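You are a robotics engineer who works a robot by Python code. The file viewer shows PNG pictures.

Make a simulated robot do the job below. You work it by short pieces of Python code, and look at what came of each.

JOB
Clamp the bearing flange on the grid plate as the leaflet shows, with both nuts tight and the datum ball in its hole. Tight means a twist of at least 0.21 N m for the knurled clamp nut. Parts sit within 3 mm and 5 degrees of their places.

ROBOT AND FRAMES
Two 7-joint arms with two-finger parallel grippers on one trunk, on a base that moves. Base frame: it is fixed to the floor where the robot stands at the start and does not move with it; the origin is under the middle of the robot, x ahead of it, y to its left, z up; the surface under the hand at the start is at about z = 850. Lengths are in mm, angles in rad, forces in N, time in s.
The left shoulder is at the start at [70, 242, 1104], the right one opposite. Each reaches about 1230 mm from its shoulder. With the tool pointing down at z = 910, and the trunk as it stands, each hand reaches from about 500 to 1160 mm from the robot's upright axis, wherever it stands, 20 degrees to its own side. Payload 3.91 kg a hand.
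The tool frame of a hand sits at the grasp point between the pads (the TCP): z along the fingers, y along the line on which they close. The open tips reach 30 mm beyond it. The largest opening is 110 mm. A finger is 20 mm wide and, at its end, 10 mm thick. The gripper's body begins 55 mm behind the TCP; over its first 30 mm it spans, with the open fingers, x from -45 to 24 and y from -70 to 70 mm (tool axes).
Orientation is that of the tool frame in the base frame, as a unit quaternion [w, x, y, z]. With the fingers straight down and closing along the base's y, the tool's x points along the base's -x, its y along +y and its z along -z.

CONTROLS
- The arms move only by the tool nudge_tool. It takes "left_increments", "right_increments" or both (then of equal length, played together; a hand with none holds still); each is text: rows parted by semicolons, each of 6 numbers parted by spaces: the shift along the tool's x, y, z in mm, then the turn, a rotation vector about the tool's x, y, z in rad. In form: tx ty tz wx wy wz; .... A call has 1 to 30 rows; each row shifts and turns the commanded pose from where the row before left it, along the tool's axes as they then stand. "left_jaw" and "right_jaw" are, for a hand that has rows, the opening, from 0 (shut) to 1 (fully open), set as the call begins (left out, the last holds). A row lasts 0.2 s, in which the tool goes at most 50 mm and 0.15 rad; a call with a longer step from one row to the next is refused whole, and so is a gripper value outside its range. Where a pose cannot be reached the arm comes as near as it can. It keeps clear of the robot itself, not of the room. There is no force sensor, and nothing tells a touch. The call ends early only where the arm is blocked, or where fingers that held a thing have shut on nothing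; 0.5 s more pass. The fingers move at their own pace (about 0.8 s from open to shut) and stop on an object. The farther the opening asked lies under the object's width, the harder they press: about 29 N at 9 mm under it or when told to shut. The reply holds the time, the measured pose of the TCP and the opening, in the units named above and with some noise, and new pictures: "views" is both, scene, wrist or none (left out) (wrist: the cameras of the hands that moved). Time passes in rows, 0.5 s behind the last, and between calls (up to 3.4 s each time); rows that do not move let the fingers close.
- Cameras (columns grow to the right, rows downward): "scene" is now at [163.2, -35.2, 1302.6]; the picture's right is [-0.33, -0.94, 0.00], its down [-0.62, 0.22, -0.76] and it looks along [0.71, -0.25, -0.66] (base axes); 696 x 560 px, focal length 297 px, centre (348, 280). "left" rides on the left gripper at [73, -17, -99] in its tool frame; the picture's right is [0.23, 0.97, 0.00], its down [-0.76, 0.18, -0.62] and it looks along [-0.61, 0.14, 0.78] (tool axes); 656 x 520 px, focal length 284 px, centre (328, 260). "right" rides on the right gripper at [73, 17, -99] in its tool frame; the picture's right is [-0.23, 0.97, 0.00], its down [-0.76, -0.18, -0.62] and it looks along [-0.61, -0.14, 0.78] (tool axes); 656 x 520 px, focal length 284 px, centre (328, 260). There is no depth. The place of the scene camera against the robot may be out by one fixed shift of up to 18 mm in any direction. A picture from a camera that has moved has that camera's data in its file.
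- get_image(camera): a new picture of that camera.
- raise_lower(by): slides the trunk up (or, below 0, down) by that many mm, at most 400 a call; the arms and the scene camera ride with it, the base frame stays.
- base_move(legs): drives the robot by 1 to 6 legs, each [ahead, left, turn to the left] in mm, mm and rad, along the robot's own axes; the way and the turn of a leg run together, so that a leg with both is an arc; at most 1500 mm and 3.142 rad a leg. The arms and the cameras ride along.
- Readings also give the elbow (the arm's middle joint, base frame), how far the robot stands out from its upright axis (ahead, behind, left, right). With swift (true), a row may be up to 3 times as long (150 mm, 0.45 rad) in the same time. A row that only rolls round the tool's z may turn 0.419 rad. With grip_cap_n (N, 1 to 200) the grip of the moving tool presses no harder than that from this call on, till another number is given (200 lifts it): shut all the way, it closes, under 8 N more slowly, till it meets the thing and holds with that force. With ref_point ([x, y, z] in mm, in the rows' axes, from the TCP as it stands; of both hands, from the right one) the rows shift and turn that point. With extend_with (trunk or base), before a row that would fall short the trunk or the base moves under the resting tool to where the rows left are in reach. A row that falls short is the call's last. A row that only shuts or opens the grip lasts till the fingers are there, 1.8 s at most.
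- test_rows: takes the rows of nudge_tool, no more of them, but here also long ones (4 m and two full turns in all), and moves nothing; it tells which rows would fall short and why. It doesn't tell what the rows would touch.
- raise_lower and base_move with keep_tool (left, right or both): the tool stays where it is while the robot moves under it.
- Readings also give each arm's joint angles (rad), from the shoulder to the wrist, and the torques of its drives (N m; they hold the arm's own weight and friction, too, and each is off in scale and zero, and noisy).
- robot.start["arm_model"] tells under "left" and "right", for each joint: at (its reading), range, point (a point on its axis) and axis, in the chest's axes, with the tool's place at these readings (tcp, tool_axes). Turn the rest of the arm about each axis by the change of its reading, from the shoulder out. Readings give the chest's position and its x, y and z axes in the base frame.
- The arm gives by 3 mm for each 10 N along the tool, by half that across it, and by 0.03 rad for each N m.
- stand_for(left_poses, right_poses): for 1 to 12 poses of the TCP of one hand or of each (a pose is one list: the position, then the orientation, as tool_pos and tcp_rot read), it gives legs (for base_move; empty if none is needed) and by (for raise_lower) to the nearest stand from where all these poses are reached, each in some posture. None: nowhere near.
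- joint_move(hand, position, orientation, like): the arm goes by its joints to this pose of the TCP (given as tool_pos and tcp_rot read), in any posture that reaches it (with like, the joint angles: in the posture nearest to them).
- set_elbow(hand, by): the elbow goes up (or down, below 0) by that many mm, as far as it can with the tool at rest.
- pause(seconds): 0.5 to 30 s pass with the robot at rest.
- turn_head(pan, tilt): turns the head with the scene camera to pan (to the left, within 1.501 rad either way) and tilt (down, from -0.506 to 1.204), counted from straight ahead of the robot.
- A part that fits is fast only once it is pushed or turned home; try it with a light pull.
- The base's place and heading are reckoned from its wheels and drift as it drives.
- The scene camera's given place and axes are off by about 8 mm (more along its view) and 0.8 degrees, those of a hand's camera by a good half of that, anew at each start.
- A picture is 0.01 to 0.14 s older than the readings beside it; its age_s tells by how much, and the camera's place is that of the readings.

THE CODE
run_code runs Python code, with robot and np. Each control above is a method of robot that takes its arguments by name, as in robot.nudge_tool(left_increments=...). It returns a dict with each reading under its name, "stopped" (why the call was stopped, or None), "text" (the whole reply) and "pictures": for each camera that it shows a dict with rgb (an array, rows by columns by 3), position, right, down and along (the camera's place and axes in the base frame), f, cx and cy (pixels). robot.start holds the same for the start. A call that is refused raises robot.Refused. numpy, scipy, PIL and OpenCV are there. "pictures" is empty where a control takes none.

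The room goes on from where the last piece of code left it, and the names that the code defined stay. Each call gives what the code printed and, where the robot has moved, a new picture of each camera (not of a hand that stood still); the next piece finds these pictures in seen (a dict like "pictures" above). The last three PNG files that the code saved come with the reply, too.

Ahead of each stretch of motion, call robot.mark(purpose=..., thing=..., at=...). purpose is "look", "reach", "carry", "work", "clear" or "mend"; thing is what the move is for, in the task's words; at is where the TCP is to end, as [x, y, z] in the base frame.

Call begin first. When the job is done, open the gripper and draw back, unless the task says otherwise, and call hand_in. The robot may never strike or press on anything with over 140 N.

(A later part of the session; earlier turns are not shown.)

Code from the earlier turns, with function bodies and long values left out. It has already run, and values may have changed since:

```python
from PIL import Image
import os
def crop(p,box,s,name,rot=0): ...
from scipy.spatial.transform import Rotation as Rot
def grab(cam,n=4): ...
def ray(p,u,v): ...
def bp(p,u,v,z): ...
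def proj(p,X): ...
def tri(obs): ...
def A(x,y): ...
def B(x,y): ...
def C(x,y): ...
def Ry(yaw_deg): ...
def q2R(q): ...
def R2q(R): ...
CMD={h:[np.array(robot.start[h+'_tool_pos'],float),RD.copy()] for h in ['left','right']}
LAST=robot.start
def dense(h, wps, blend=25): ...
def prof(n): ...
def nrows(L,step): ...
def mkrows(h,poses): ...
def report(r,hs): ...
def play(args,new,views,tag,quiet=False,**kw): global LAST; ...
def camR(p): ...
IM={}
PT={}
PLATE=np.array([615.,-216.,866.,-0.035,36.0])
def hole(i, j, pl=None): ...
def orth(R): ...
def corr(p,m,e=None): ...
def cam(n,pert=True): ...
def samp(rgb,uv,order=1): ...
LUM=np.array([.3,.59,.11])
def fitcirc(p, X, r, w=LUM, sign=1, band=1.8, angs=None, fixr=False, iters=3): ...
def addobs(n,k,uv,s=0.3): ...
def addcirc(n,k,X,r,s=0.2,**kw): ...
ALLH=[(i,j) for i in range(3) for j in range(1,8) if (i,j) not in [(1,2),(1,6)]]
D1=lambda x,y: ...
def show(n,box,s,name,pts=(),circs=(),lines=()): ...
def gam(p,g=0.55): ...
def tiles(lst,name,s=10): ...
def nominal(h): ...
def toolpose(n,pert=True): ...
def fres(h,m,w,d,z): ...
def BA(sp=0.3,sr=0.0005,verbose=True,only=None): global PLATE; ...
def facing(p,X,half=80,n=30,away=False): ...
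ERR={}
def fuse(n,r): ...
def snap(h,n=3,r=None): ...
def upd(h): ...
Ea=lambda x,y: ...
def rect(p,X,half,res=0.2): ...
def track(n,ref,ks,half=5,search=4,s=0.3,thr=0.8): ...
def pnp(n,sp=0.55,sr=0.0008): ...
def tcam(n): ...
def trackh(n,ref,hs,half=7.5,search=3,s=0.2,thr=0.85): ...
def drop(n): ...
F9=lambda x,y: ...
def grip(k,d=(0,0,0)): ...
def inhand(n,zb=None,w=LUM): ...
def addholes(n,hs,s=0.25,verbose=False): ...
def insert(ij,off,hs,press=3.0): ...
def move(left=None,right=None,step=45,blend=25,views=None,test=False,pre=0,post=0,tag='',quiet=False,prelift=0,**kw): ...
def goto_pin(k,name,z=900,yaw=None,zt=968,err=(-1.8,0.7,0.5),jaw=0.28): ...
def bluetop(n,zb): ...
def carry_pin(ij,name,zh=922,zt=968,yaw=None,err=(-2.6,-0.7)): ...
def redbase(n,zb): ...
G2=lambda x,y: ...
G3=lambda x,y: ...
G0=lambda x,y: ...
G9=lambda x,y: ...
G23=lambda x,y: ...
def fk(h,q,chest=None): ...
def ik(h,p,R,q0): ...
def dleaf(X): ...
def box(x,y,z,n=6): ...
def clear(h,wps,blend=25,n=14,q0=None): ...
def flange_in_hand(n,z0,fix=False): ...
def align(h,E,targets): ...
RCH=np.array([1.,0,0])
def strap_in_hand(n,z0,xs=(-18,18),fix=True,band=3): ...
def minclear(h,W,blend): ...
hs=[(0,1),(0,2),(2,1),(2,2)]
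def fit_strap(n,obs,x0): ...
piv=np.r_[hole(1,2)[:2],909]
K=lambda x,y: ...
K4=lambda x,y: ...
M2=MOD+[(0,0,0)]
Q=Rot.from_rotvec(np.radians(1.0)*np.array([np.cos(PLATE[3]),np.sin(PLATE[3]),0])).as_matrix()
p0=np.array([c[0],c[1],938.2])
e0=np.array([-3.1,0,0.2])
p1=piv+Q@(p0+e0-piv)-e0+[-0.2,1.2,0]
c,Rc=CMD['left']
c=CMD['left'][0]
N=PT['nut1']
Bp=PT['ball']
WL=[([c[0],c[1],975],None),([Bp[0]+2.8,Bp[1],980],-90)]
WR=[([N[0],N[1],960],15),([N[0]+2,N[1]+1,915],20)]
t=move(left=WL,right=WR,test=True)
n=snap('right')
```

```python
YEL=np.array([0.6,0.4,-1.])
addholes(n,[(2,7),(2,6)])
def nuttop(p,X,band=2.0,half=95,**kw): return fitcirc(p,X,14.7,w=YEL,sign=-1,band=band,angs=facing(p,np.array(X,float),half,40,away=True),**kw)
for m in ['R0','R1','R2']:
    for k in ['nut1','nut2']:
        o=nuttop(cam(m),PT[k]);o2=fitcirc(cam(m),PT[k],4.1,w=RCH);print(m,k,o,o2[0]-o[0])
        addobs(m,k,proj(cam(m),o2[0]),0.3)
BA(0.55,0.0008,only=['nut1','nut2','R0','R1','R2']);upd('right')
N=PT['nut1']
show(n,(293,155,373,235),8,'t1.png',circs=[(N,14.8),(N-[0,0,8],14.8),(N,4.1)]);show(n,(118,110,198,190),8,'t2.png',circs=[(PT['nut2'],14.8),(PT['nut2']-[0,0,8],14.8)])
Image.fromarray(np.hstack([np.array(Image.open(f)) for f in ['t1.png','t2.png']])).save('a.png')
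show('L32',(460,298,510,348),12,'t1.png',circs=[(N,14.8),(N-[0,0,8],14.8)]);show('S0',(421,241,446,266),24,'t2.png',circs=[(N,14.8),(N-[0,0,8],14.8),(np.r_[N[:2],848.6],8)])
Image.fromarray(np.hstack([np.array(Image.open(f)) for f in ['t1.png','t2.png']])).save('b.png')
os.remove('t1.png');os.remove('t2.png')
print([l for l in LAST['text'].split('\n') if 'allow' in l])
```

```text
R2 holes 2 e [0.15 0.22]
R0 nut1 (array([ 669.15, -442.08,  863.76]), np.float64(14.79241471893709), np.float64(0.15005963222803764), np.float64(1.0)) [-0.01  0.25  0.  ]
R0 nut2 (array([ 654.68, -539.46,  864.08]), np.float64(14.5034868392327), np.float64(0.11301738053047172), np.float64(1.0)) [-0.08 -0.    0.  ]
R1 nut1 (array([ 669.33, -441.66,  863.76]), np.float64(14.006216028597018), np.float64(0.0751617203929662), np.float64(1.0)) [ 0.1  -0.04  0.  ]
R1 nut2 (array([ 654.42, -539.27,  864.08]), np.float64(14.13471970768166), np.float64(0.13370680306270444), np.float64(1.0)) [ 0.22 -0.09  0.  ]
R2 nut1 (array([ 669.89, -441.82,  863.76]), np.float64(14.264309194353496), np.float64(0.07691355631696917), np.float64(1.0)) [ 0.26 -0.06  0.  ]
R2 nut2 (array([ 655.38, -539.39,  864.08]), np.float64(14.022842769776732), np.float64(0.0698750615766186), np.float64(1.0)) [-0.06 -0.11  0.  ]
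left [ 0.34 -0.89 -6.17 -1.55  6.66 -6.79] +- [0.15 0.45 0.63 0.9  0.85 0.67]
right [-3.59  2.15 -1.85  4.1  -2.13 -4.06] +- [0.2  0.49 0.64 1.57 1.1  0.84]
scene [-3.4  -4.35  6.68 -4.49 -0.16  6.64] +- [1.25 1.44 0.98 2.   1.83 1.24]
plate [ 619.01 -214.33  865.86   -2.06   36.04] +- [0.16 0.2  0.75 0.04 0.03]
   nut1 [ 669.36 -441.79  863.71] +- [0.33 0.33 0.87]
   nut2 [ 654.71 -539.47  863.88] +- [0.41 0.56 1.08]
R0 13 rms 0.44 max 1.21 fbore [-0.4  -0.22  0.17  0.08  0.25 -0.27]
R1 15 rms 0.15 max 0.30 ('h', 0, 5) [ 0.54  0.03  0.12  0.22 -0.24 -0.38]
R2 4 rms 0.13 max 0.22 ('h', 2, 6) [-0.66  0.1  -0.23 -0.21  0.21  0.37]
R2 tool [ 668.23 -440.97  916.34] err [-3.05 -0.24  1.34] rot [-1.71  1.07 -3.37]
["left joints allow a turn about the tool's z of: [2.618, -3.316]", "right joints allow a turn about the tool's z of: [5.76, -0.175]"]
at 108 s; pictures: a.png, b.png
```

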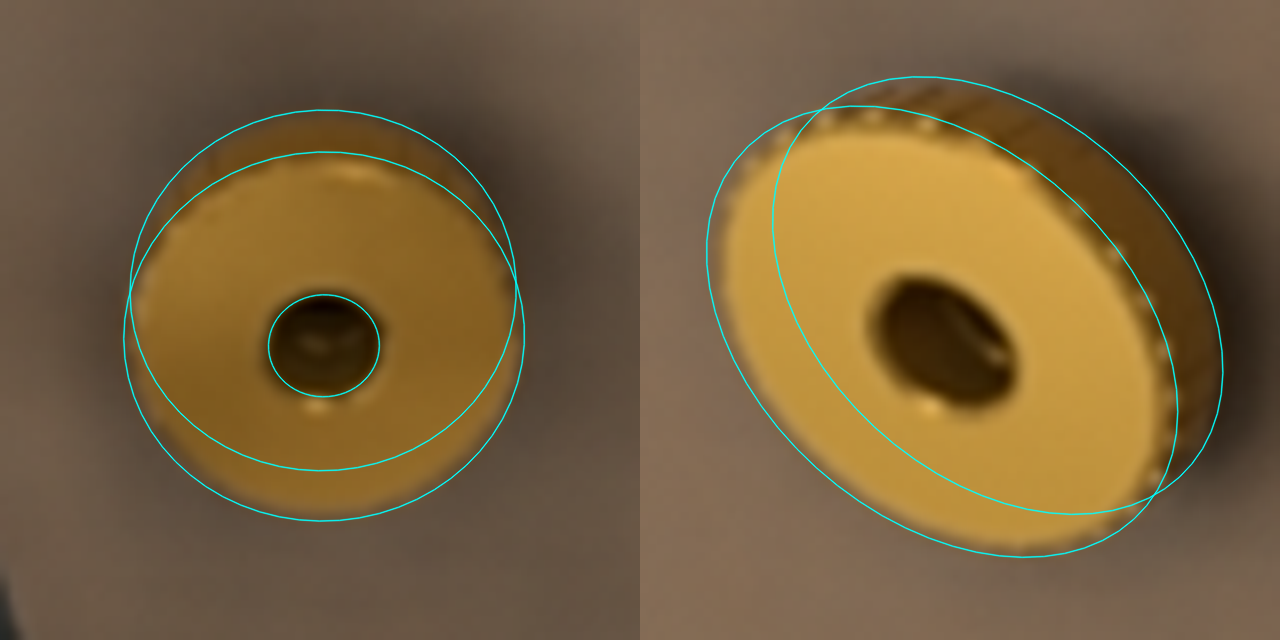

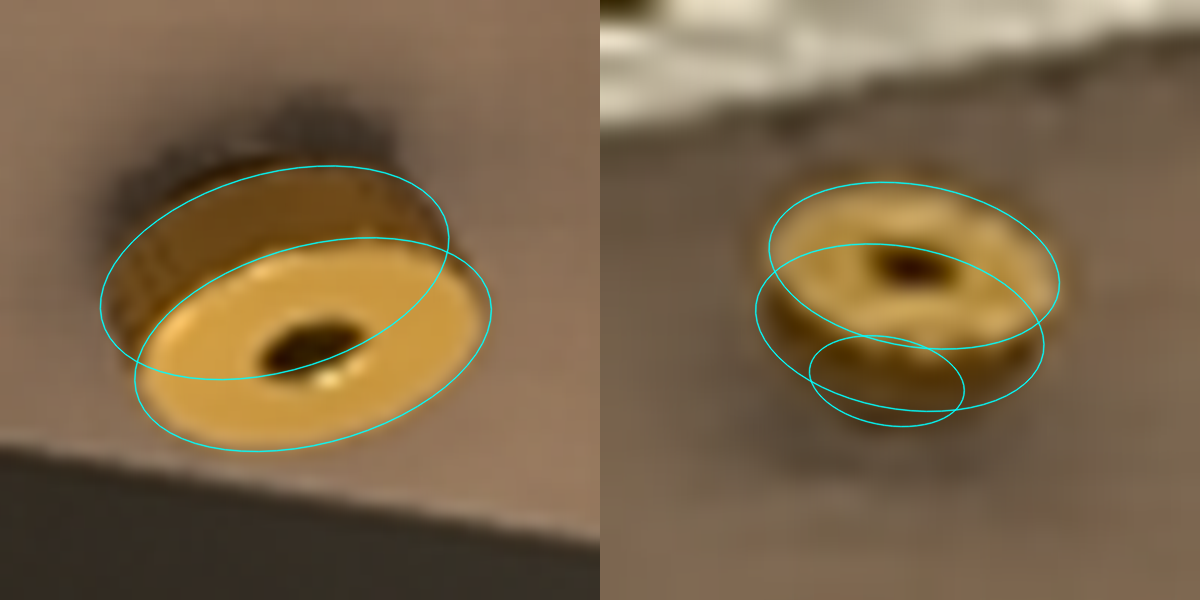

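```python
def nut_in_hand(n,z,band=2.5):
    q=tcam(n);o=fitcirc(q,[0,0,z],4.1,w=RCH,band=band);o=fitcirc(q,o[0],4.1,w=RCH,band=1.2)
    o2=fitcirc(q,o[0],14.15,w=YEL,sign=-1,band=1.5,angs=facing(q,o[0],60,40,away=True),fixr=True);print('nut hole',o,'rim',o2[0],o2[2]);return o[0]
T=np.r_[N[:2],883.3]-ERR['right']+[0,0,0.3]
r=move(right=[(T,None)],step=14,right_jaw=0.38,tag='down nut1')
n=snap('right');addholes(n,[(2,7),(2,6)])
for k in ['nut1','nut2']: addcirc(n,k,PT[k],4.1,w=RCH,band=2.5,s=0.3)
p,R=pnp(n);o=nut_in_hand(n,p[2]-N[2]);assert np.abs(o[:2]).max()<3
r=move(right=[(CMD['right'][0]+R@[o[0],o[1],0]+[0,0,np.clip(883.3-p[2],-1,1)],None)],post=1,right_jaw=0,tag='grip nut1')
n=snap('right');gn=n;addholes(n,[(2,7),(2,6)]);addcirc(n,'nut2',PT['nut2'],4.1,w=RCH,band=2.5,s=0.3)
p,R=pnp(n);ZN=p[2]-N[2];o=nut_in_hand(n,ZN)
crop(IM[n][1],(270,160,400,290),8,'a.png')
```

```text
# 51 down nut1
t 109.0 right pos [ 668.8 -441.3  884.1] err [-3.61  0.24  1.84] rot err mrad [-0.69  3.94 -3.32] open 41.6 stopped None
   q [1.62, 1.267, -1.672, 2.007, -1.587, 1.513, -2.747] tau [20.73, -3.42, 18.94, 2.23, -1.24, -0.51, -0.44] elbow [263.7, -748.0, 1112.2] chest [9.8, -3.1, 1104.0]
R3 tool [ 669.01 -441.74  883.94] err [-3.4  -0.19  1.68] rot [-1.42  2.64 -4.91]
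R3 holes 1 e [0.2]
  R3 nut1 [ 668.96 -440.43  863.71] r 4.27 e 0.07 in 1.00
  R3 nut2 [ 654.24 -538.22  863.88] r 4.23 e 0.08 in 1.00
R3 pnp 3 rms 0.11 [ 0.43 -1.23 -0.05 -0.25 -0.09  0.02]
R3 tool [ 669.45 -442.99  883.9 ] err [-2.96 -1.45  1.64] rot [-1.68  2.55 -4.89]
nut hole (array([-0.41,  1.25, 20.19]), np.float64(4.269952967512982), np.float64(0.06084025348681843), np.float64(1.0)) rim [-0.41  1.31 20.19] 0.07494579367082776
# 52 grip nut1
t 110.0 right pos [ 670.  -440.5  883.3] err [-2.38 -0.27  1.64] rot err mrad [ 1.28  4.29 -3.32] open 27.2 stopped None
   q [1.618, 1.265, -1.672, 2.004, -1.585, 1.513, -2.747] tau [20.35, -2.32, 19.21, 2.66, -1.1, -0.49, -0.4] elbow [267.6, -746.7, 1108.0] chest [9.8, -3.0, 1103.9]
R4 tool [ 669.92 -441.18  883.6 ] err [-2.45 -0.95  1.94] rot [ 1.73  3.62 -3.69]
R4 holes 1 e [0.15]
  R4 nut2 [ 654.63 -539.03  863.88] r 4.24 e 0.08 in 0.98
R4 pnp 2 rms 0.05 [ 0.4  -0.84 -0.69 -0.35 -0.03 -0.14]
R4 tool [ 670.33 -442.07  882.91] err [-2.05 -1.84  1.25] rot [ 1.37  3.59 -3.84]
nut hole (array([ 0.25, -0.27, 19.2 ]), np.float64(4.329372040896261), np.float64(0.14811820207677617), np.float64(1.0)) rim [ 0.33 -0.11 19.2 ] 0.14640288695848813
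at 110 s; pictures: scene, right, a.png
```

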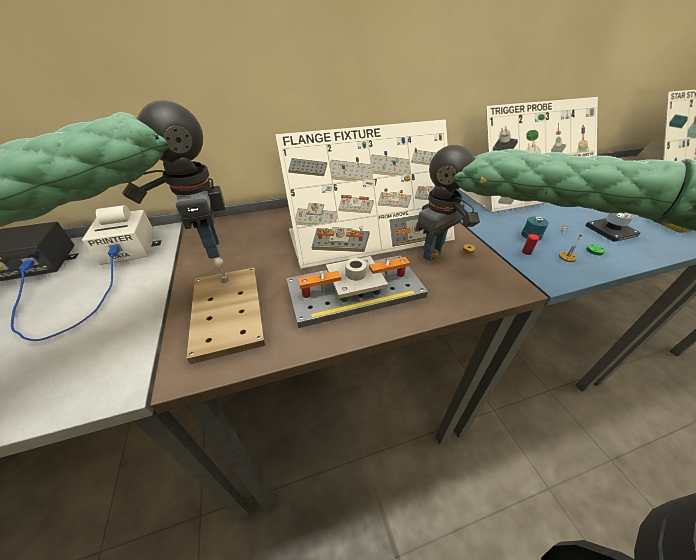

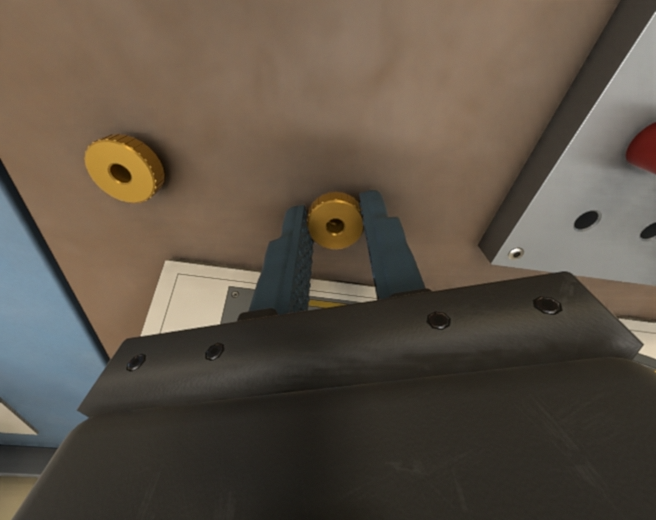

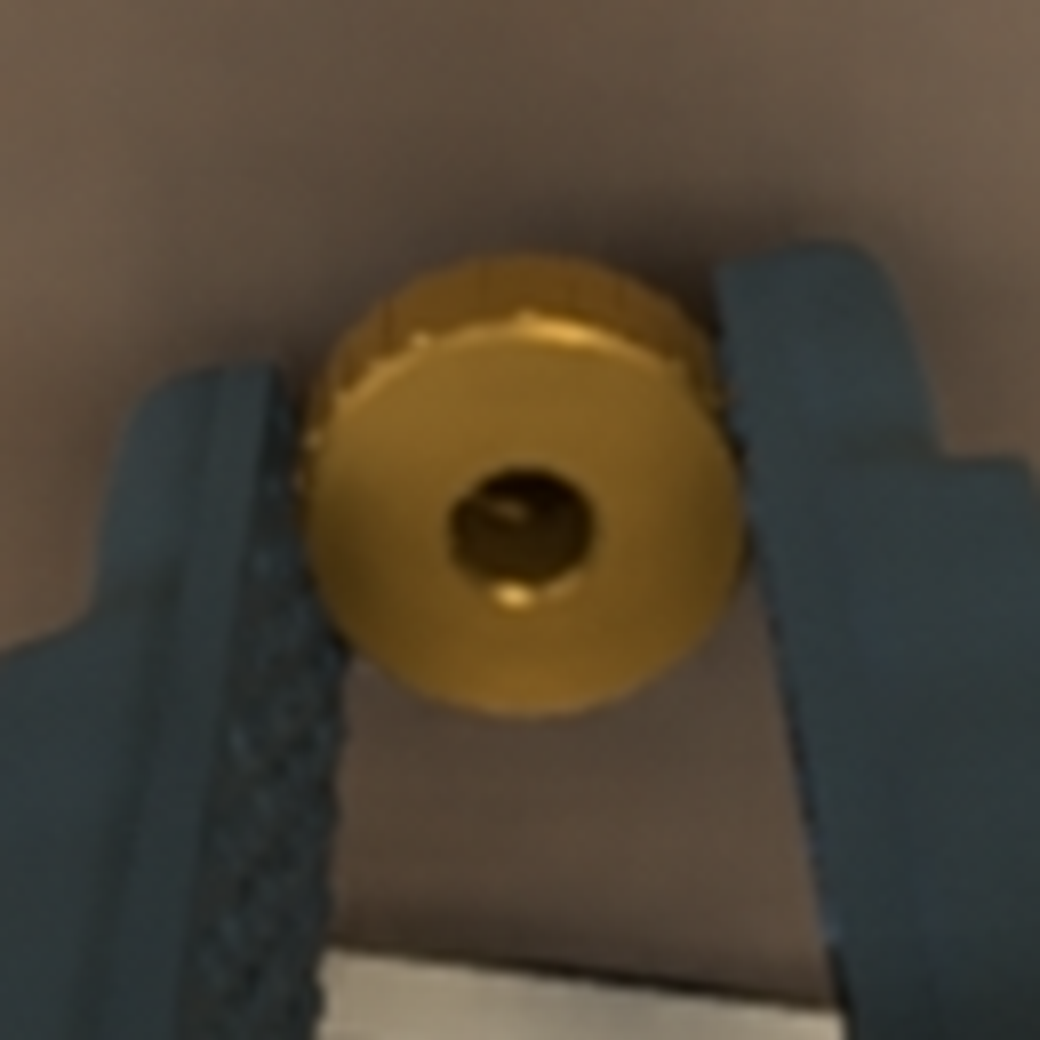

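```python
q=np.array(LAST['right_joint angles'])
YS={}
for j in (2,6):
    H=hole(1,j);qq=q.copy()
    for s in np.linspace(0,1,6): qq=ik('right',CMD['right'][0]*(1-s)+s*np.r_[H[:2],955],Ry(20),qq)
    YS[j]=20+np.degrees(qq[6]+2.82);print(j,qq,YS[j],fk('right',qq)[0][3])
c=CMD['right'][0];H=hole(1,2)
W=[([c[0],c[1],935],None),([645,-380,978],26),([H[0]+2.5,H[1]+0.5,978],YS[2]),([H[0]+2.5,H[1]+0.5,961],None)]
rows,_=mkrows('right',[(np.array(w[0],float),Ry(y)) for w,y in zip(W,[20,26,YS[2],YS[2]])])
print(robot.test_rows(right_increments=rows+'; 0 0 1.4 0 0 0.4'*14)['text'],minclear('right',W,25))
robot.mark(purpose='carry',thing='first knurled clamp nut',at=[622,-142,952])
r=move(right=W,step=34,blend=25,tag='nut1 over stud')
n=snap('right');o=nut_in_hand(n,ZN)
show(n,(120,0,540,330),3.4,'a.png',circs=[(hole(*h),5.2) for h in ALLH])
print([l for l in LAST['text'].split('\n') if 'allow' in l])
crop(grab('scene',3),(280,220,440,340),8,'b.png')
```

```text
2 [ 1.68  0.82 -1.62  2.14 -1.49  1.56 -2.17] 57.213324298079 [ 461.97 -616.65 1145.68]
6 [ 1.69  1.09 -1.62  2.17 -1.5   1.59 -2.41] 43.46427766943822 [ 348.62 -709.07 1134.37]
every row is in reach 29.679298001919044
# 53 nut1 over stud
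t 113.2 right pos [ 620.7 -142.2  963.9] err [-3.41 -0.41  2.9 ] rot err mrad [0.8  2.71 0.29] open 27.2 stopped None
   q [1.709, 0.833, -1.606, 2.171, -1.466, 1.576, -2.805] tau [30.19, -3.84, 18.99, -1.43, -1.0, -0.47, -0.36] elbow [458.4, -616.6, 1154.4] chest [12.5, -1.5, 1100.9]
R5 tool [ 621.2  -141.97  963.76] err [-2.9  -0.18  2.76] rot [-0.66  1.11  0.35]
nut hole (array([-0.11, -0.06, 19.2 ]), np.float64(4.633099180305307), np.float64(0.15230613163947937), np.float64(0.9583333333333334)) rim [ 0.64  0.08 19.2 ] 0.07808441014058731
["right joints allow a turn about the tool's z of: [5.76, -0.175]"]
at 113 s; pictures: scene, right, a.png, b.png
```

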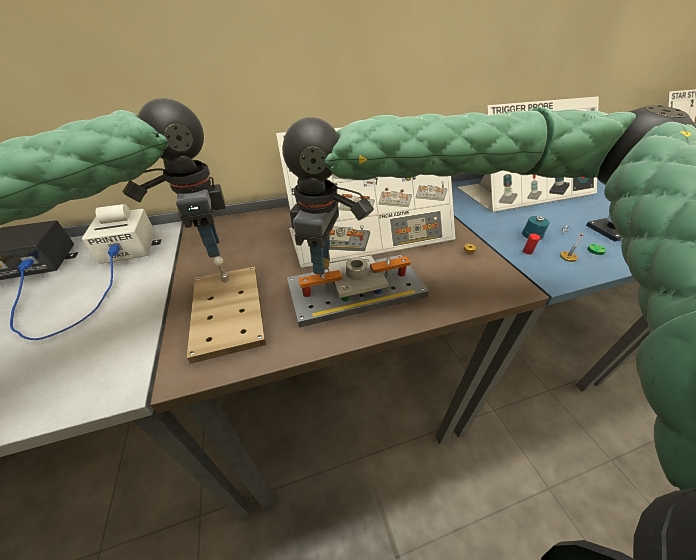

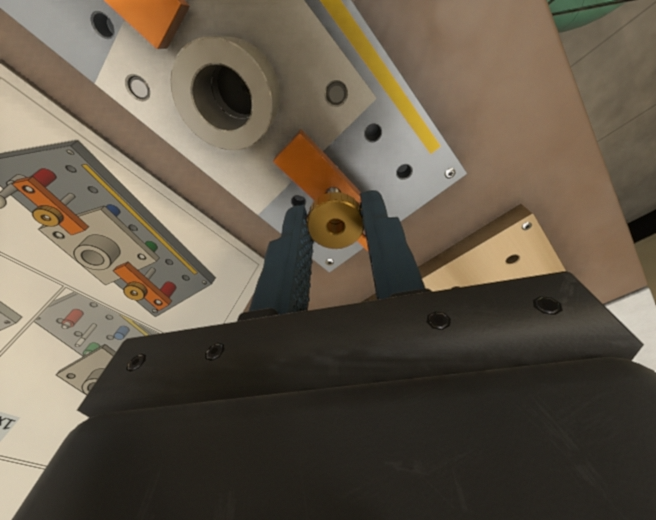

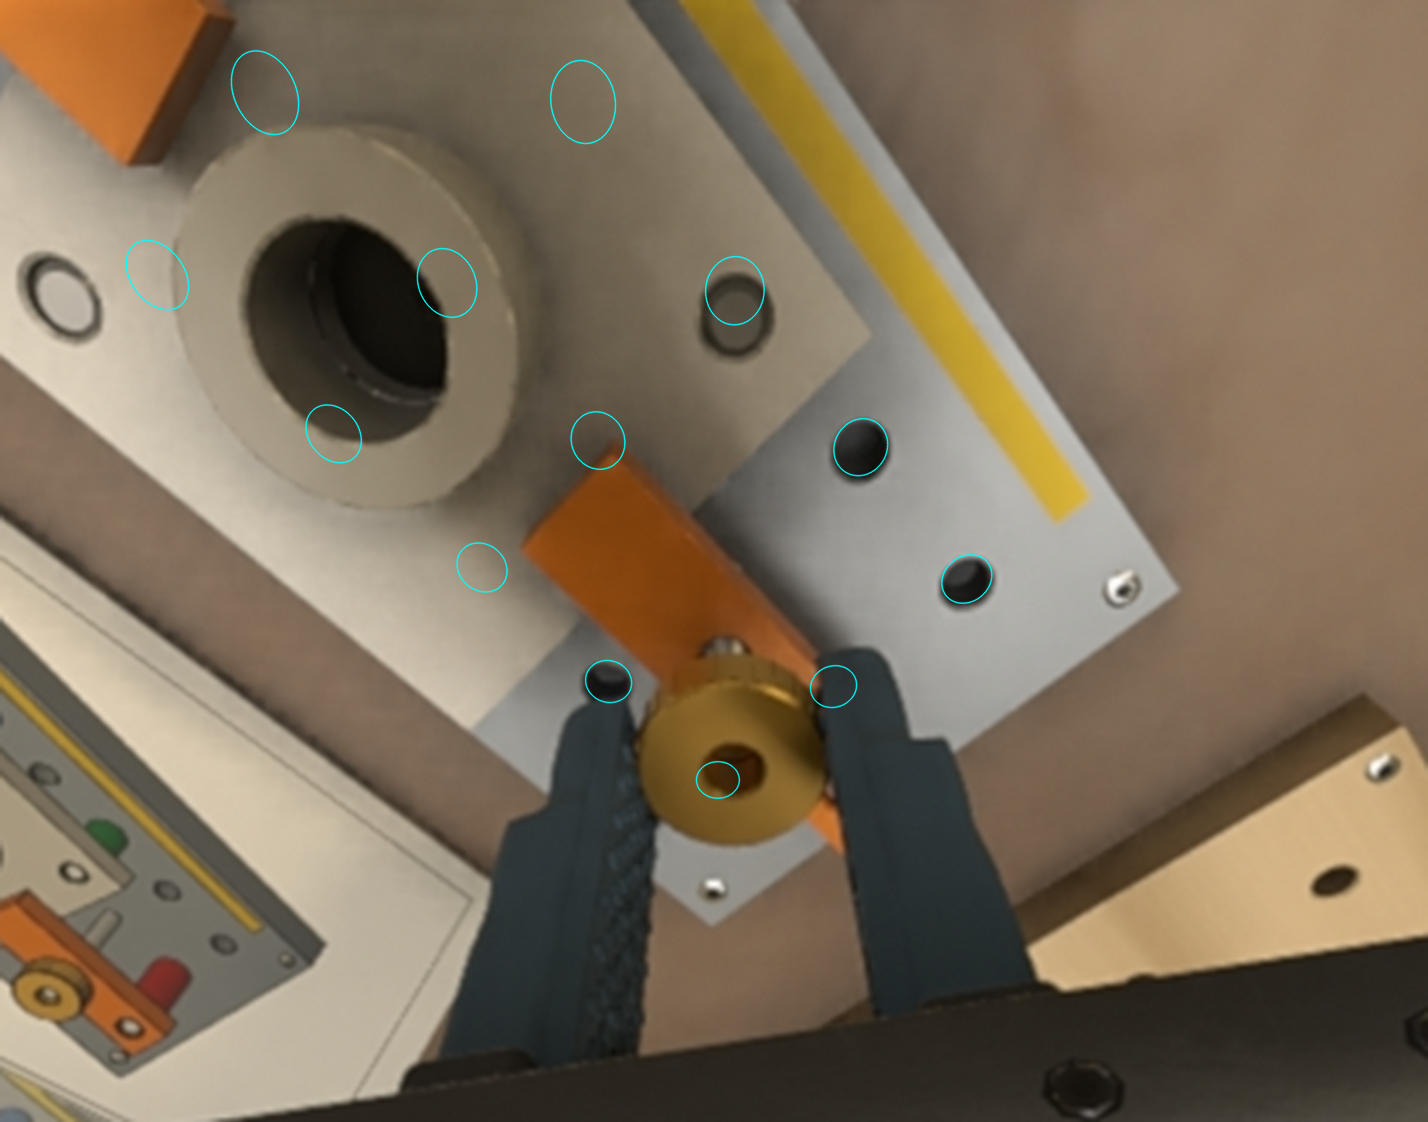

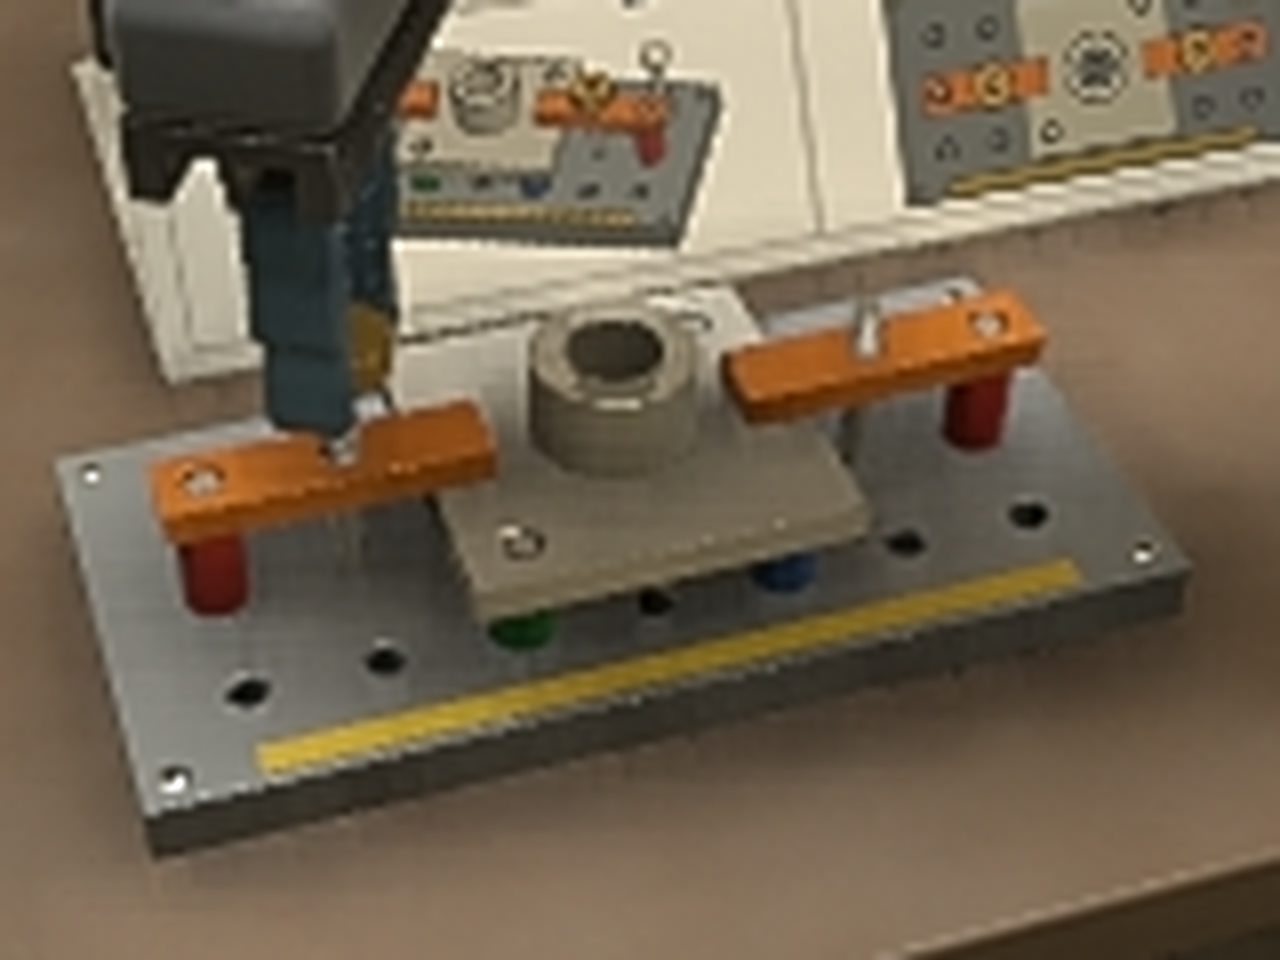

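```python
def toplate(X):
    c,s=np.cos(PLATE[3]),np.sin(PLATE[3]);d=np.asarray(X)-np.r_[PLATE[:2],0];return np.stack([c*d[...,0]+s*d[...,1],-s*d[...,0]+c*d[...,1],d[...,2]],-1)
def visible(n,X,rad,opening=28):
    p=cam(n);t,R=toolpose(n);a=np.linspace(0,6.28,10);P=X+rad*np.stack([np.cos(a),np.sin(a),0*a],1)
    uv=proj(p,P)
    if (uv<3).any() or (uv[:,0]>653).any() or ((P-p['position'])@p['along']<10).any(): return False
    S=P[:,None]+np.linspace(0.015,0.95,150)[None,:,None]*(p['position']-P)[:,None]
    q=toplate(S);x,y,z=np.abs(q[...,0]),np.abs(q[...,1]),q[...,2]
    occ=((x<50)&(y<52)&(z>886)&(z<896.5))|((np.hypot(x,y)<22)&(z>896)&(z<922.5))|((x<11)&(y>34)&(y<120)&(z>896)&(z<906.5))|((np.hypot(x,y-108)<9)&(z<896))|((np.hypot(x-36,y-36)<9)&(z<886))|((np.hypot(x,y-72)<4)&(z<920))
    for c in NUTS: occ|=(np.hypot(S[...,0]-c[0],S[...,1]-c[1])<14.5)&(z>908)&(z<c[2])
    q=(S-t)@R;x,y,z=q[...,0],np.abs(q[...,1]),q[...,2]
    occ|=((np.abs(x)<10)&(y>opening/2)&(y<opening/2+np.where(z>10,10,17))&(z<31))|((x<23)&(y<58)&(z<-55))|((np.hypot(x,y)<14.5)&(z>18)&(z<30))
    return not occ.any()
NUTS=[]
LM={'gt1':(np.r_[hole(0,3)[:2],896.0],3.9,-1,LUM),'gt2':(np.r_[hole(2,5)[:2],896.0],3.9,-1,LUM),'bore':(np.r_[hole(1,4)[:2],923.0],12.8,1,LUM),
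    'rt1':(np.r_[hole(1,1)[:2],905.8],3.9,-1,np.array([0,0,1.])),'rt2':(np.r_[hole(1,7)[:2],905.8],3.9,-1,np.array([0,0,1.]))}
for k,s in [('th1','blueL'),('th2','blueR'),('th3','gL'),('th4','gR'),('th5','rLb'),('th6','rRb')]: LM[k]=(np.r_[PT[s][:2],865.9],5.1,1,LUM)
for k in LM: PT[k]=LM[k][0].copy()
FREE=[(i,j) for i in (0,2) for j in (1,2,6,7)]
def locate(n,opening=28,skip=()):
    for it in range(2):
        drop(n);p=cam(n);got=[]
        for k,(X,rad,sg,w) in [(('h',*h),(hole(*h),5.15,1,LUM)) for h in FREE]+[(k,(PT[k],*v[1:])) for k,v in LM.items()]:
            if k in skip or not visible(n,X,rad+0.3,opening): continue
            X2,r2,e,inl=fitcirc(p,X,rad,w=w,sign=sg,band=2.2 if it==0 else 1.2)
            if inl>0.8 and abs(r2-rad)<0.55 and np.linalg.norm(X2-X)<(2.5 if it==0 else 1.2): addobs(n,k,proj(p,X2),0.3);got.append(k if isinstance(k,str) else '%d%d'%k[1:])
        if not got: print('no landmarks');return toolpose(n)
        if it==0:
            import io,contextlib
            with contextlib.redirect_stdout(io.StringIO()): pnp(n)
    print(got);pnp(n);return toolpose(n)
locate('R5');locate('L49',36);locate('L38',21);locate('L48',21);locate('L37',21,skip=['rt2']);locate('L33',44,skip=['rt1','rt2'])
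BA(0.55,0.0008,only=list(LM)+['R5','L49','L38','L48','L37','L33','nut1','nut2']);p,R=upd('right')
print(p+R@[0.45,0,34.3],hole(1,2),PT['stud1'])
tiles([(gam(IM[k][1],.8),(295,180,375,260)) for k in ['R4','R5']],'b.png',9)
```

```text
['01', '02', 'gt1', 'gt2', 'bore', 'th2']
R5 pnp 6 rms 0.67 [-0.19  0.24 -0.86 -1.49  0.23  1.31]
R5 tool [ 620.92 -141.8   962.8 ] err [-3.19 -0.01  1.8 ] rot [-2.15  1.34  1.67]
['01', 'th1', 'th2', 'th3', 'th4']
L49 pnp 5 rms 0.17 [-0.86 -0.17  0.43  0.07  0.45  0.38]
L49 tool [728.02  51.84 981.06] err [-3.28 -0.68  1.06] rot [-0.03 -0.2  -4.9 ]
['06', '07', 'gt2']
L38 pnp 3 rms 0.19 [ 0.16  0.69 -0.66  0.32 -0.09 -0.1 ]
['02', '21', 'rt1']
L48 pnp 3 rms 0.49 [-0.02 -0.19  0.1  -0.02 -0.06  0.43]
['06', '07', '26', 'gt2']
L37 pnp 4 rms 0.35 [-0.07 -0.35  0.82 -0.44  0.03  0.08]
['01', '07', '22', '27', 'gt1', 'gt2', 'bore']
L33 pnp 7 rms 0.37 [ 0.64 -0.28 -0.22 -0.08 -0.27  0.29]
left [ 0.43 -0.88 -6.34 -1.55  6.08 -6.65] +- [0.15 0.45 0.61 0.85 0.78 0.62]
right [-3.54  2.31 -1.76  5.34 -2.47 -3.95] +- [0.18 0.48 0.62 1.47 1.   0.8 ]
scene [-3.81 -4.67  6.73 -4.79  0.23  6.81] +- [1.23 1.42 0.97 1.98 1.8  1.22]
plate [ 618.94 -214.12  866.16   -2.09   36.02] +- [0.14 0.17 0.74 0.04 0.03]
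   bore [ 618.61 -214.71  922.53] +- [0.19 0.23 0.81]
   gt1 [ 584.28 -177.02  895.77] +- [0.21 0.21 0.84]
   gt2 [ 653.66 -251.72  895.73] +- [0.2  0.24 0.83]
   nut1 [ 669.12 -441.36  864.06] +- [0.29 0.27 0.83]
   nut2 [ 654.48 -539.01  864.15] +- [0.37 0.5  0.97]
   rt1 [ 623.22 -106.09  905.74] +- [10.62 44.98 88.68]
   th1 [570.03  88.27 865.66] +- [53.47 15.74 83.03]
   th2 [567.93  28.33 865.96] +- [0.32 0.4  0.85]
   th3 [625.22  86.23 865.72] +- [35.91 18.21 91.54]
   th4 [622.83  26.1  865.73] +- [34.25 40.2  84.92]
L33 7 rms 0.33 max 0.53 ('h', 2, 2) [ 0.54 -0.26 -0.2   0.08 -0.23  0.27]
L37 4 rms 0.35 max 0.54 ('h', 0, 7) [-0.16 -0.41  0.57 -0.35  0.03 -0.01]
L38 3 rms 0.24 max 0.33 ('h', 0, 6) [ 0.04  0.6  -0.96  0.39 -0.08 -0.25]
L48 3 rms 0.38 max 0.51 ('h', 0, 2) [ 0.13 -0.1   0.06 -0.11  0.09  0.35]
L49 5 rms 0.05 max 0.07 th2 [-0.43 -0.    0.37 -0.13  0.29 -0.1 ]
R5 6 rms 0.19 max 0.33 ('h', 0, 1) [-0.35  0.11 -0.77 -0.39  0.11  0.31]
R5 tool [ 620.83 -141.88  962.96] err [-3.28 -0.09  1.96] rot [-1.05  1.22  0.67]
[ 620.54 -142.3   928.67] [ 621.57 -142.13  866.16] [ 621.31 -142.11  920.49]
at 113 s; pictures: b.png
```

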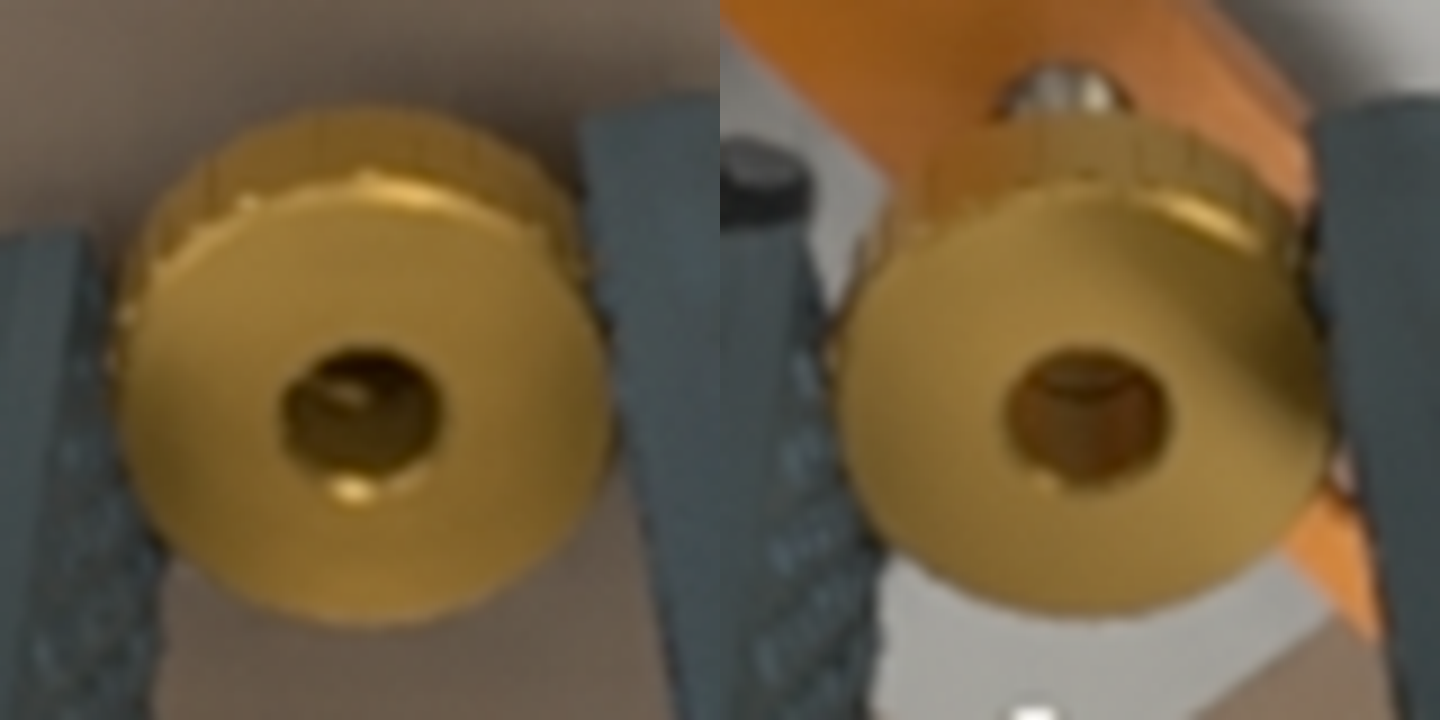

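```python
c=CMD['right'][0]
r=move(right=[(c+[0.8,-0.05,-3],None),([c[0]+0.8,c[1]-0.05,949],None)],step=3.5,blend=1,tag='nut1 on stud')
n=snap('right');p,R=locate(n);print('nut bottom',p+R@[0.2,0,34.3])
tiles([(gam(IM[k][1],.8),(295,180,375,260)) for k in ['R5',n]],'b.png',9)
```

```text
# 54 nut1 on stud
t 114.9 right pos [ 621.3 -142.   951. ] err [-3.61 -0.16  2.  ] rot err mrad [-1.91  3.51  0.29] open 27.2 stopped None
   q [1.691, 0.831, -1.613, 2.171, -1.487, 1.566, -2.803] tau [31.11, -2.95, 17.57, -1.55, -1.17, -0.39, -0.19] elbow [458.9, -616.8, 1146.4] chest [12.4, -1.4, 1100.9]
R6 tool [ 621.46 -142.26  950.89] err [-3.45 -0.42  1.89] rot [-1.29  1.58  1.07]
['01', '02', 'gt1', 'gt2', 'bore', 'th2']
R6 pnp 6 rms 0.22 [ 0.53  0.54 -0.63 -0.1  -0.25 -0.47]
R6 tool [ 622.04 -141.75  950.27] err [-2.87  0.09  1.27] rot [-1.39  1.33  0.6 ]
nut bottom [ 621.88 -141.97  915.97]
at 115 s; pictures: scene, right, b.png
```

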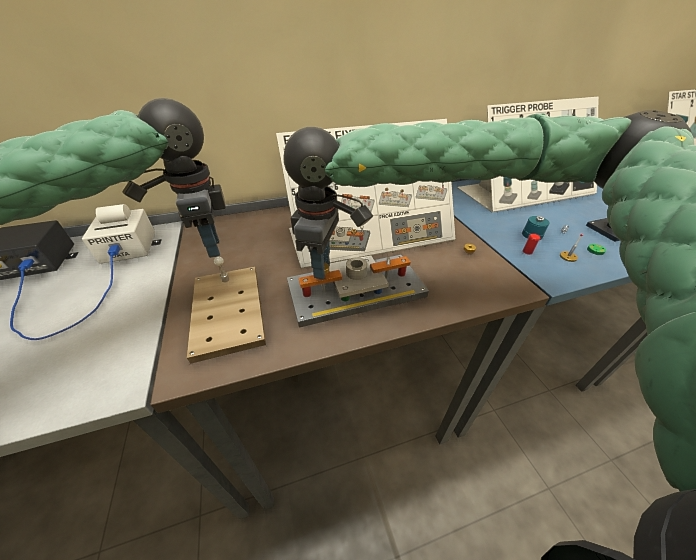

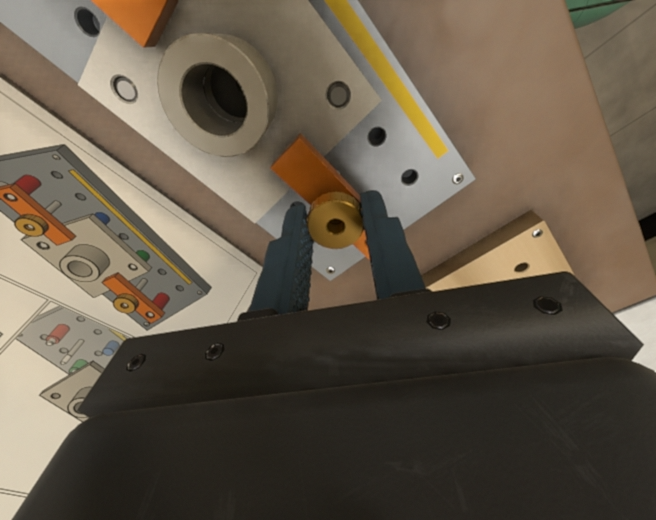

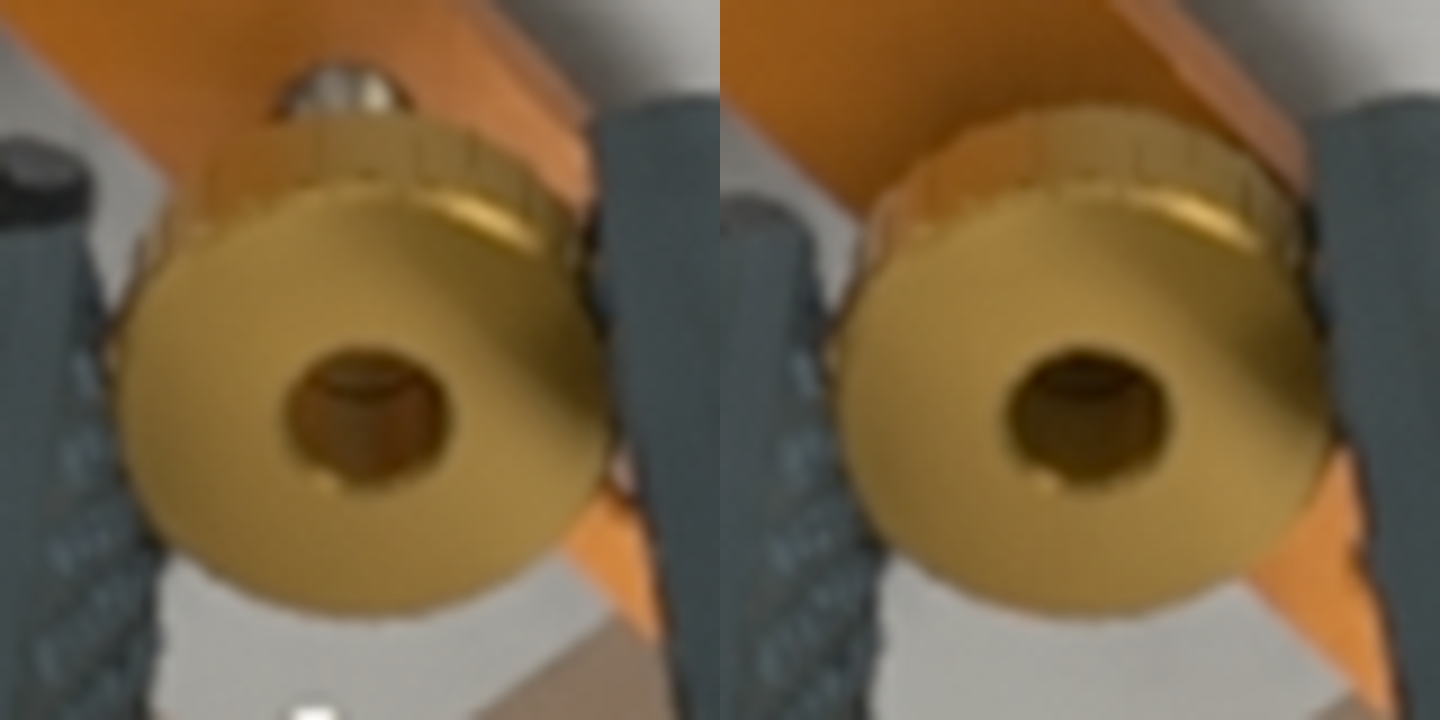

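```python
for i in range(3):
    c=CMD['right'][0]
    r=move(right=[(c+[-0.2 if i==0 else 0,-0.1 if i==0 else 0,-5 if i==0 else -3],None)],step=3.5,tag='nut1 lower')
    n=snap('right');p,R=locate(n);print('nut bottom',p+R@[0.2,0,34.3])
    if ERR['right'][2]>2.3: break
tiles([(gam(IM[k][1],.8),(295,180,375,260)) for k in ['R5',n]],'b.png',9)
```

```text
# 55 nut1 lower
t 115.4 right pos [ 621.9 -140.3  945.8] err [-2.81  1.64  1.8 ] rot err mrad [0.   0.   0.29] open 27.2 stopped None
   q [1.686, 0.833, -1.616, 2.171, -1.494, 1.562, -2.805] tau [27.54, -2.0, 16.13, -0.54, -1.46, -0.28, -0.55] elbow [458.4, -617.4, 1145.8] chest [12.3, -1.2, 1100.9]
R7 tool [ 621.49 -141.14  946.04] err [-3.22  0.8   2.04] rot [-0.87  0.23  0.64]
['01', '02', '26', 'gt1', 'gt2', 'bore', 'th2']
R7 pnp 7 rms 0.30 [ 0.26 -0.63 -0.03 -0.9  -0.31  0.24]
R7 tool [ 621.77 -141.85  945.99] err [-2.94  0.09  1.99] rot [-1.77 -0.08  0.88]
nut bottom [ 621.66 -142.08  911.69]
# 56 nut1 lower
t 115.8 right pos [ 621.9 -140.3  945.8] err [-2.81  1.64  4.8 ] rot err mrad [0.   0.   0.29] open 27.2 stopped None
   q [1.684, 0.833, -1.614, 2.171, -1.496, 1.562, -2.805] tau [24.16, -4.43, 14.9, -1.13, -1.28, -0.13, -0.33] elbow [458.4, -617.4, 1145.8] chest [11.3, -1.1, 1103.0]
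R8 tool [ 621.46 -141.13  946.06] err [-3.25  0.81  5.06] rot [-0.76  0.04  0.62]
['01', '02', '26', 'gt1', 'gt2', 'bore', 'th2']
R8 pnp 7 rms 0.32 [ 0.3  -0.58 -0.14 -1.03 -0.35  0.14]
R8 tool [ 621.79 -141.8   945.88] err [-2.92  0.14  4.88] rot [-1.8  -0.31  0.75]
nut bottom [ 621.69 -142.03  911.58]
at 116 s; pictures: scene, right, b.png
```

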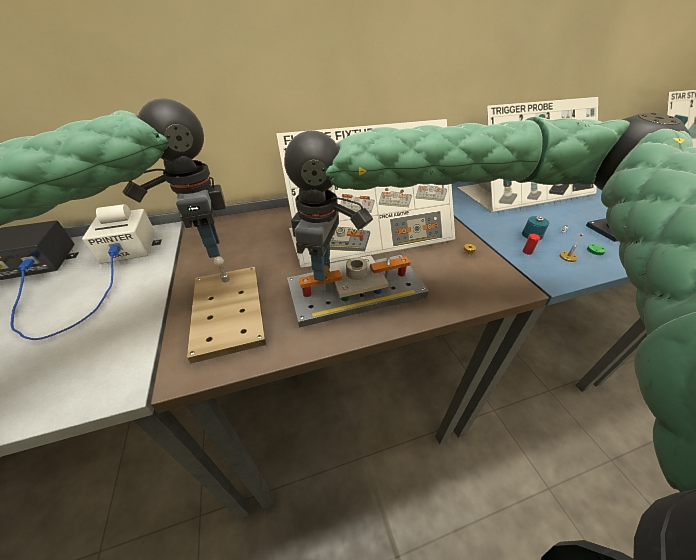

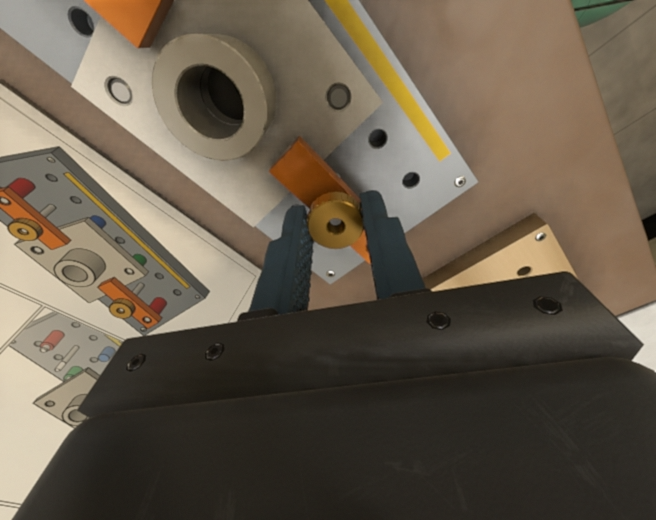

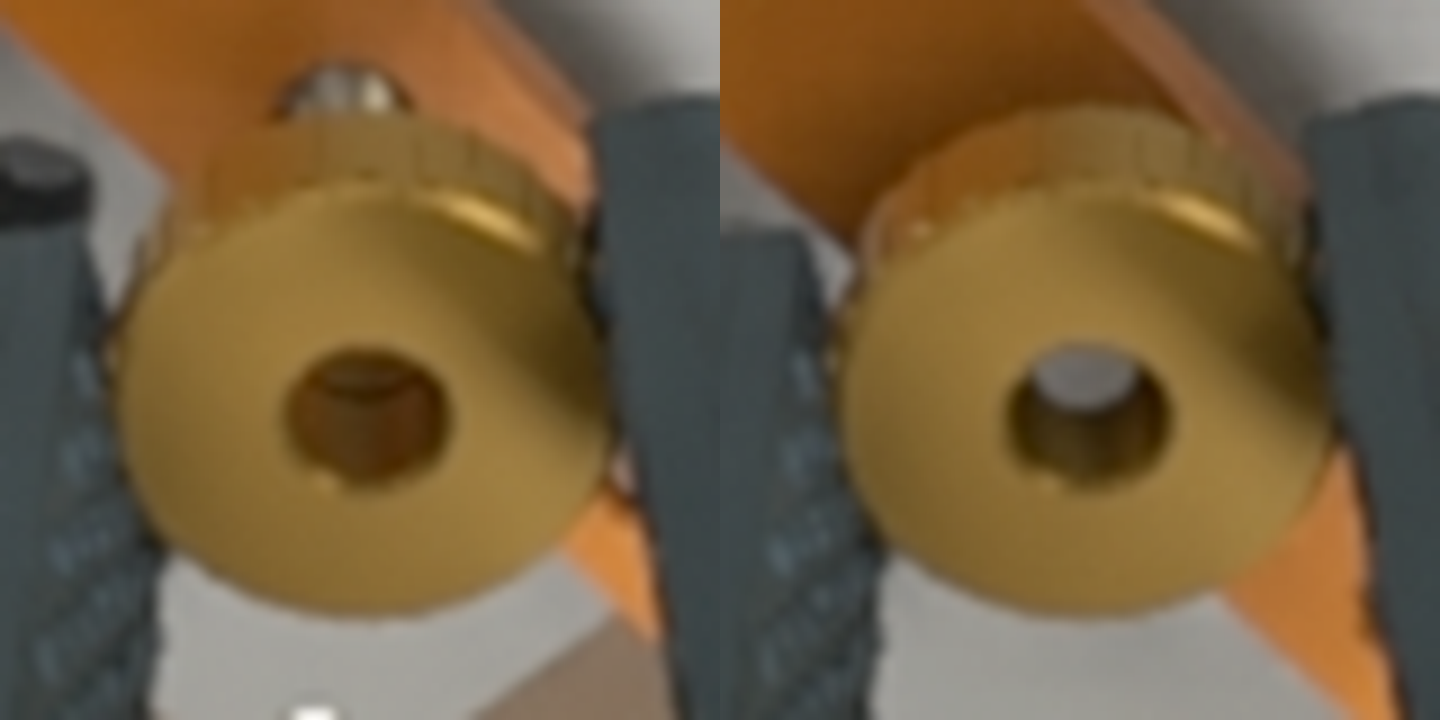

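```python
def roll(h,ang,pre=0,post=0,mx=0.41,first=None,last=None,tag='',quiet=False,**kw):
    n=1
    while True:
        w=np.array([min(1,(i+1)/1.7,(n-i)/1.7) for i in range(n)])
        if abs(ang)*w.max()/w.sum()<=mx: break
        n+=1
    s=np.cumsum(w)/w.sum();p,R=CMD[h]
    if first is not None: p=p+first;pre=max(pre,1)
    poses=[(p,R)]*pre+[(p,R@Rot.from_rotvec([0,0,ang*x]).as_matrix()) for x in s]
    if last is not None: poses.append((p+last,poses[-1][1]))
    poses+=[poses[-1]]*post
    rows,new=mkrows(h,poses)
    rr=[[float(x) for x in q.split()] for q in rows.split(';')]
    for q in rr:
        if abs(q[5])>1e-3: q[:5]=[0]*5
    rows='; '.join(' '.join('%g'%x for x in q) for q in rr)
    return play({h+'_increments':rows},{h:new},None,tag,quiet,**kw)
robot.mark(purpose='work',thing='first knurled clamp nut (screw down)',at=[622,-142,941])
r=roll('right',5.6,tag='stroke 1')
n=snap('right');p,R=locate(n);print('nut bottom',p+R@[0.2,0,34.3])
tiles([(gam(IM[k][1],.8),(295,180,375,260)) for k in ['R8',n]],'b.png',9)
```

```text
# 57 stroke 1
t 119.4 right pos [ 621.9 -142.3  943.7] err [-2.81 -0.36  2.7 ] rot err mrad [5.49 3.14 2.24] open 27.2 stopped None
   q [1.791, 0.827, -1.745, 2.171, -1.461, 1.471, 2.786] tau [27.27, -4.77, 15.4, -1.81, -1.42, -0.22, -0.4] elbow [453.1, -615.2, 1183.5] chest [9.9, -0.4, 1103.5]
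R9 tool [ 621.05 -142.23  944.96] err [-3.65 -0.29  3.96] rot [6.29 2.13 0.99]
['02', '22', 'gt1', 'rt1']
R9 pnp 4 rms 0.22 [ 0.53  0.18 -0.55 -0.1  -0.13 -0.07]
R9 tool [ 621.6  -142.06  944.41] err [-3.11 -0.12  3.41] rot [6.18 2.   0.92]
nut bottom [ 621.55 -142.05  910.11]
at 119 s; pictures: scene, right, b.png
```

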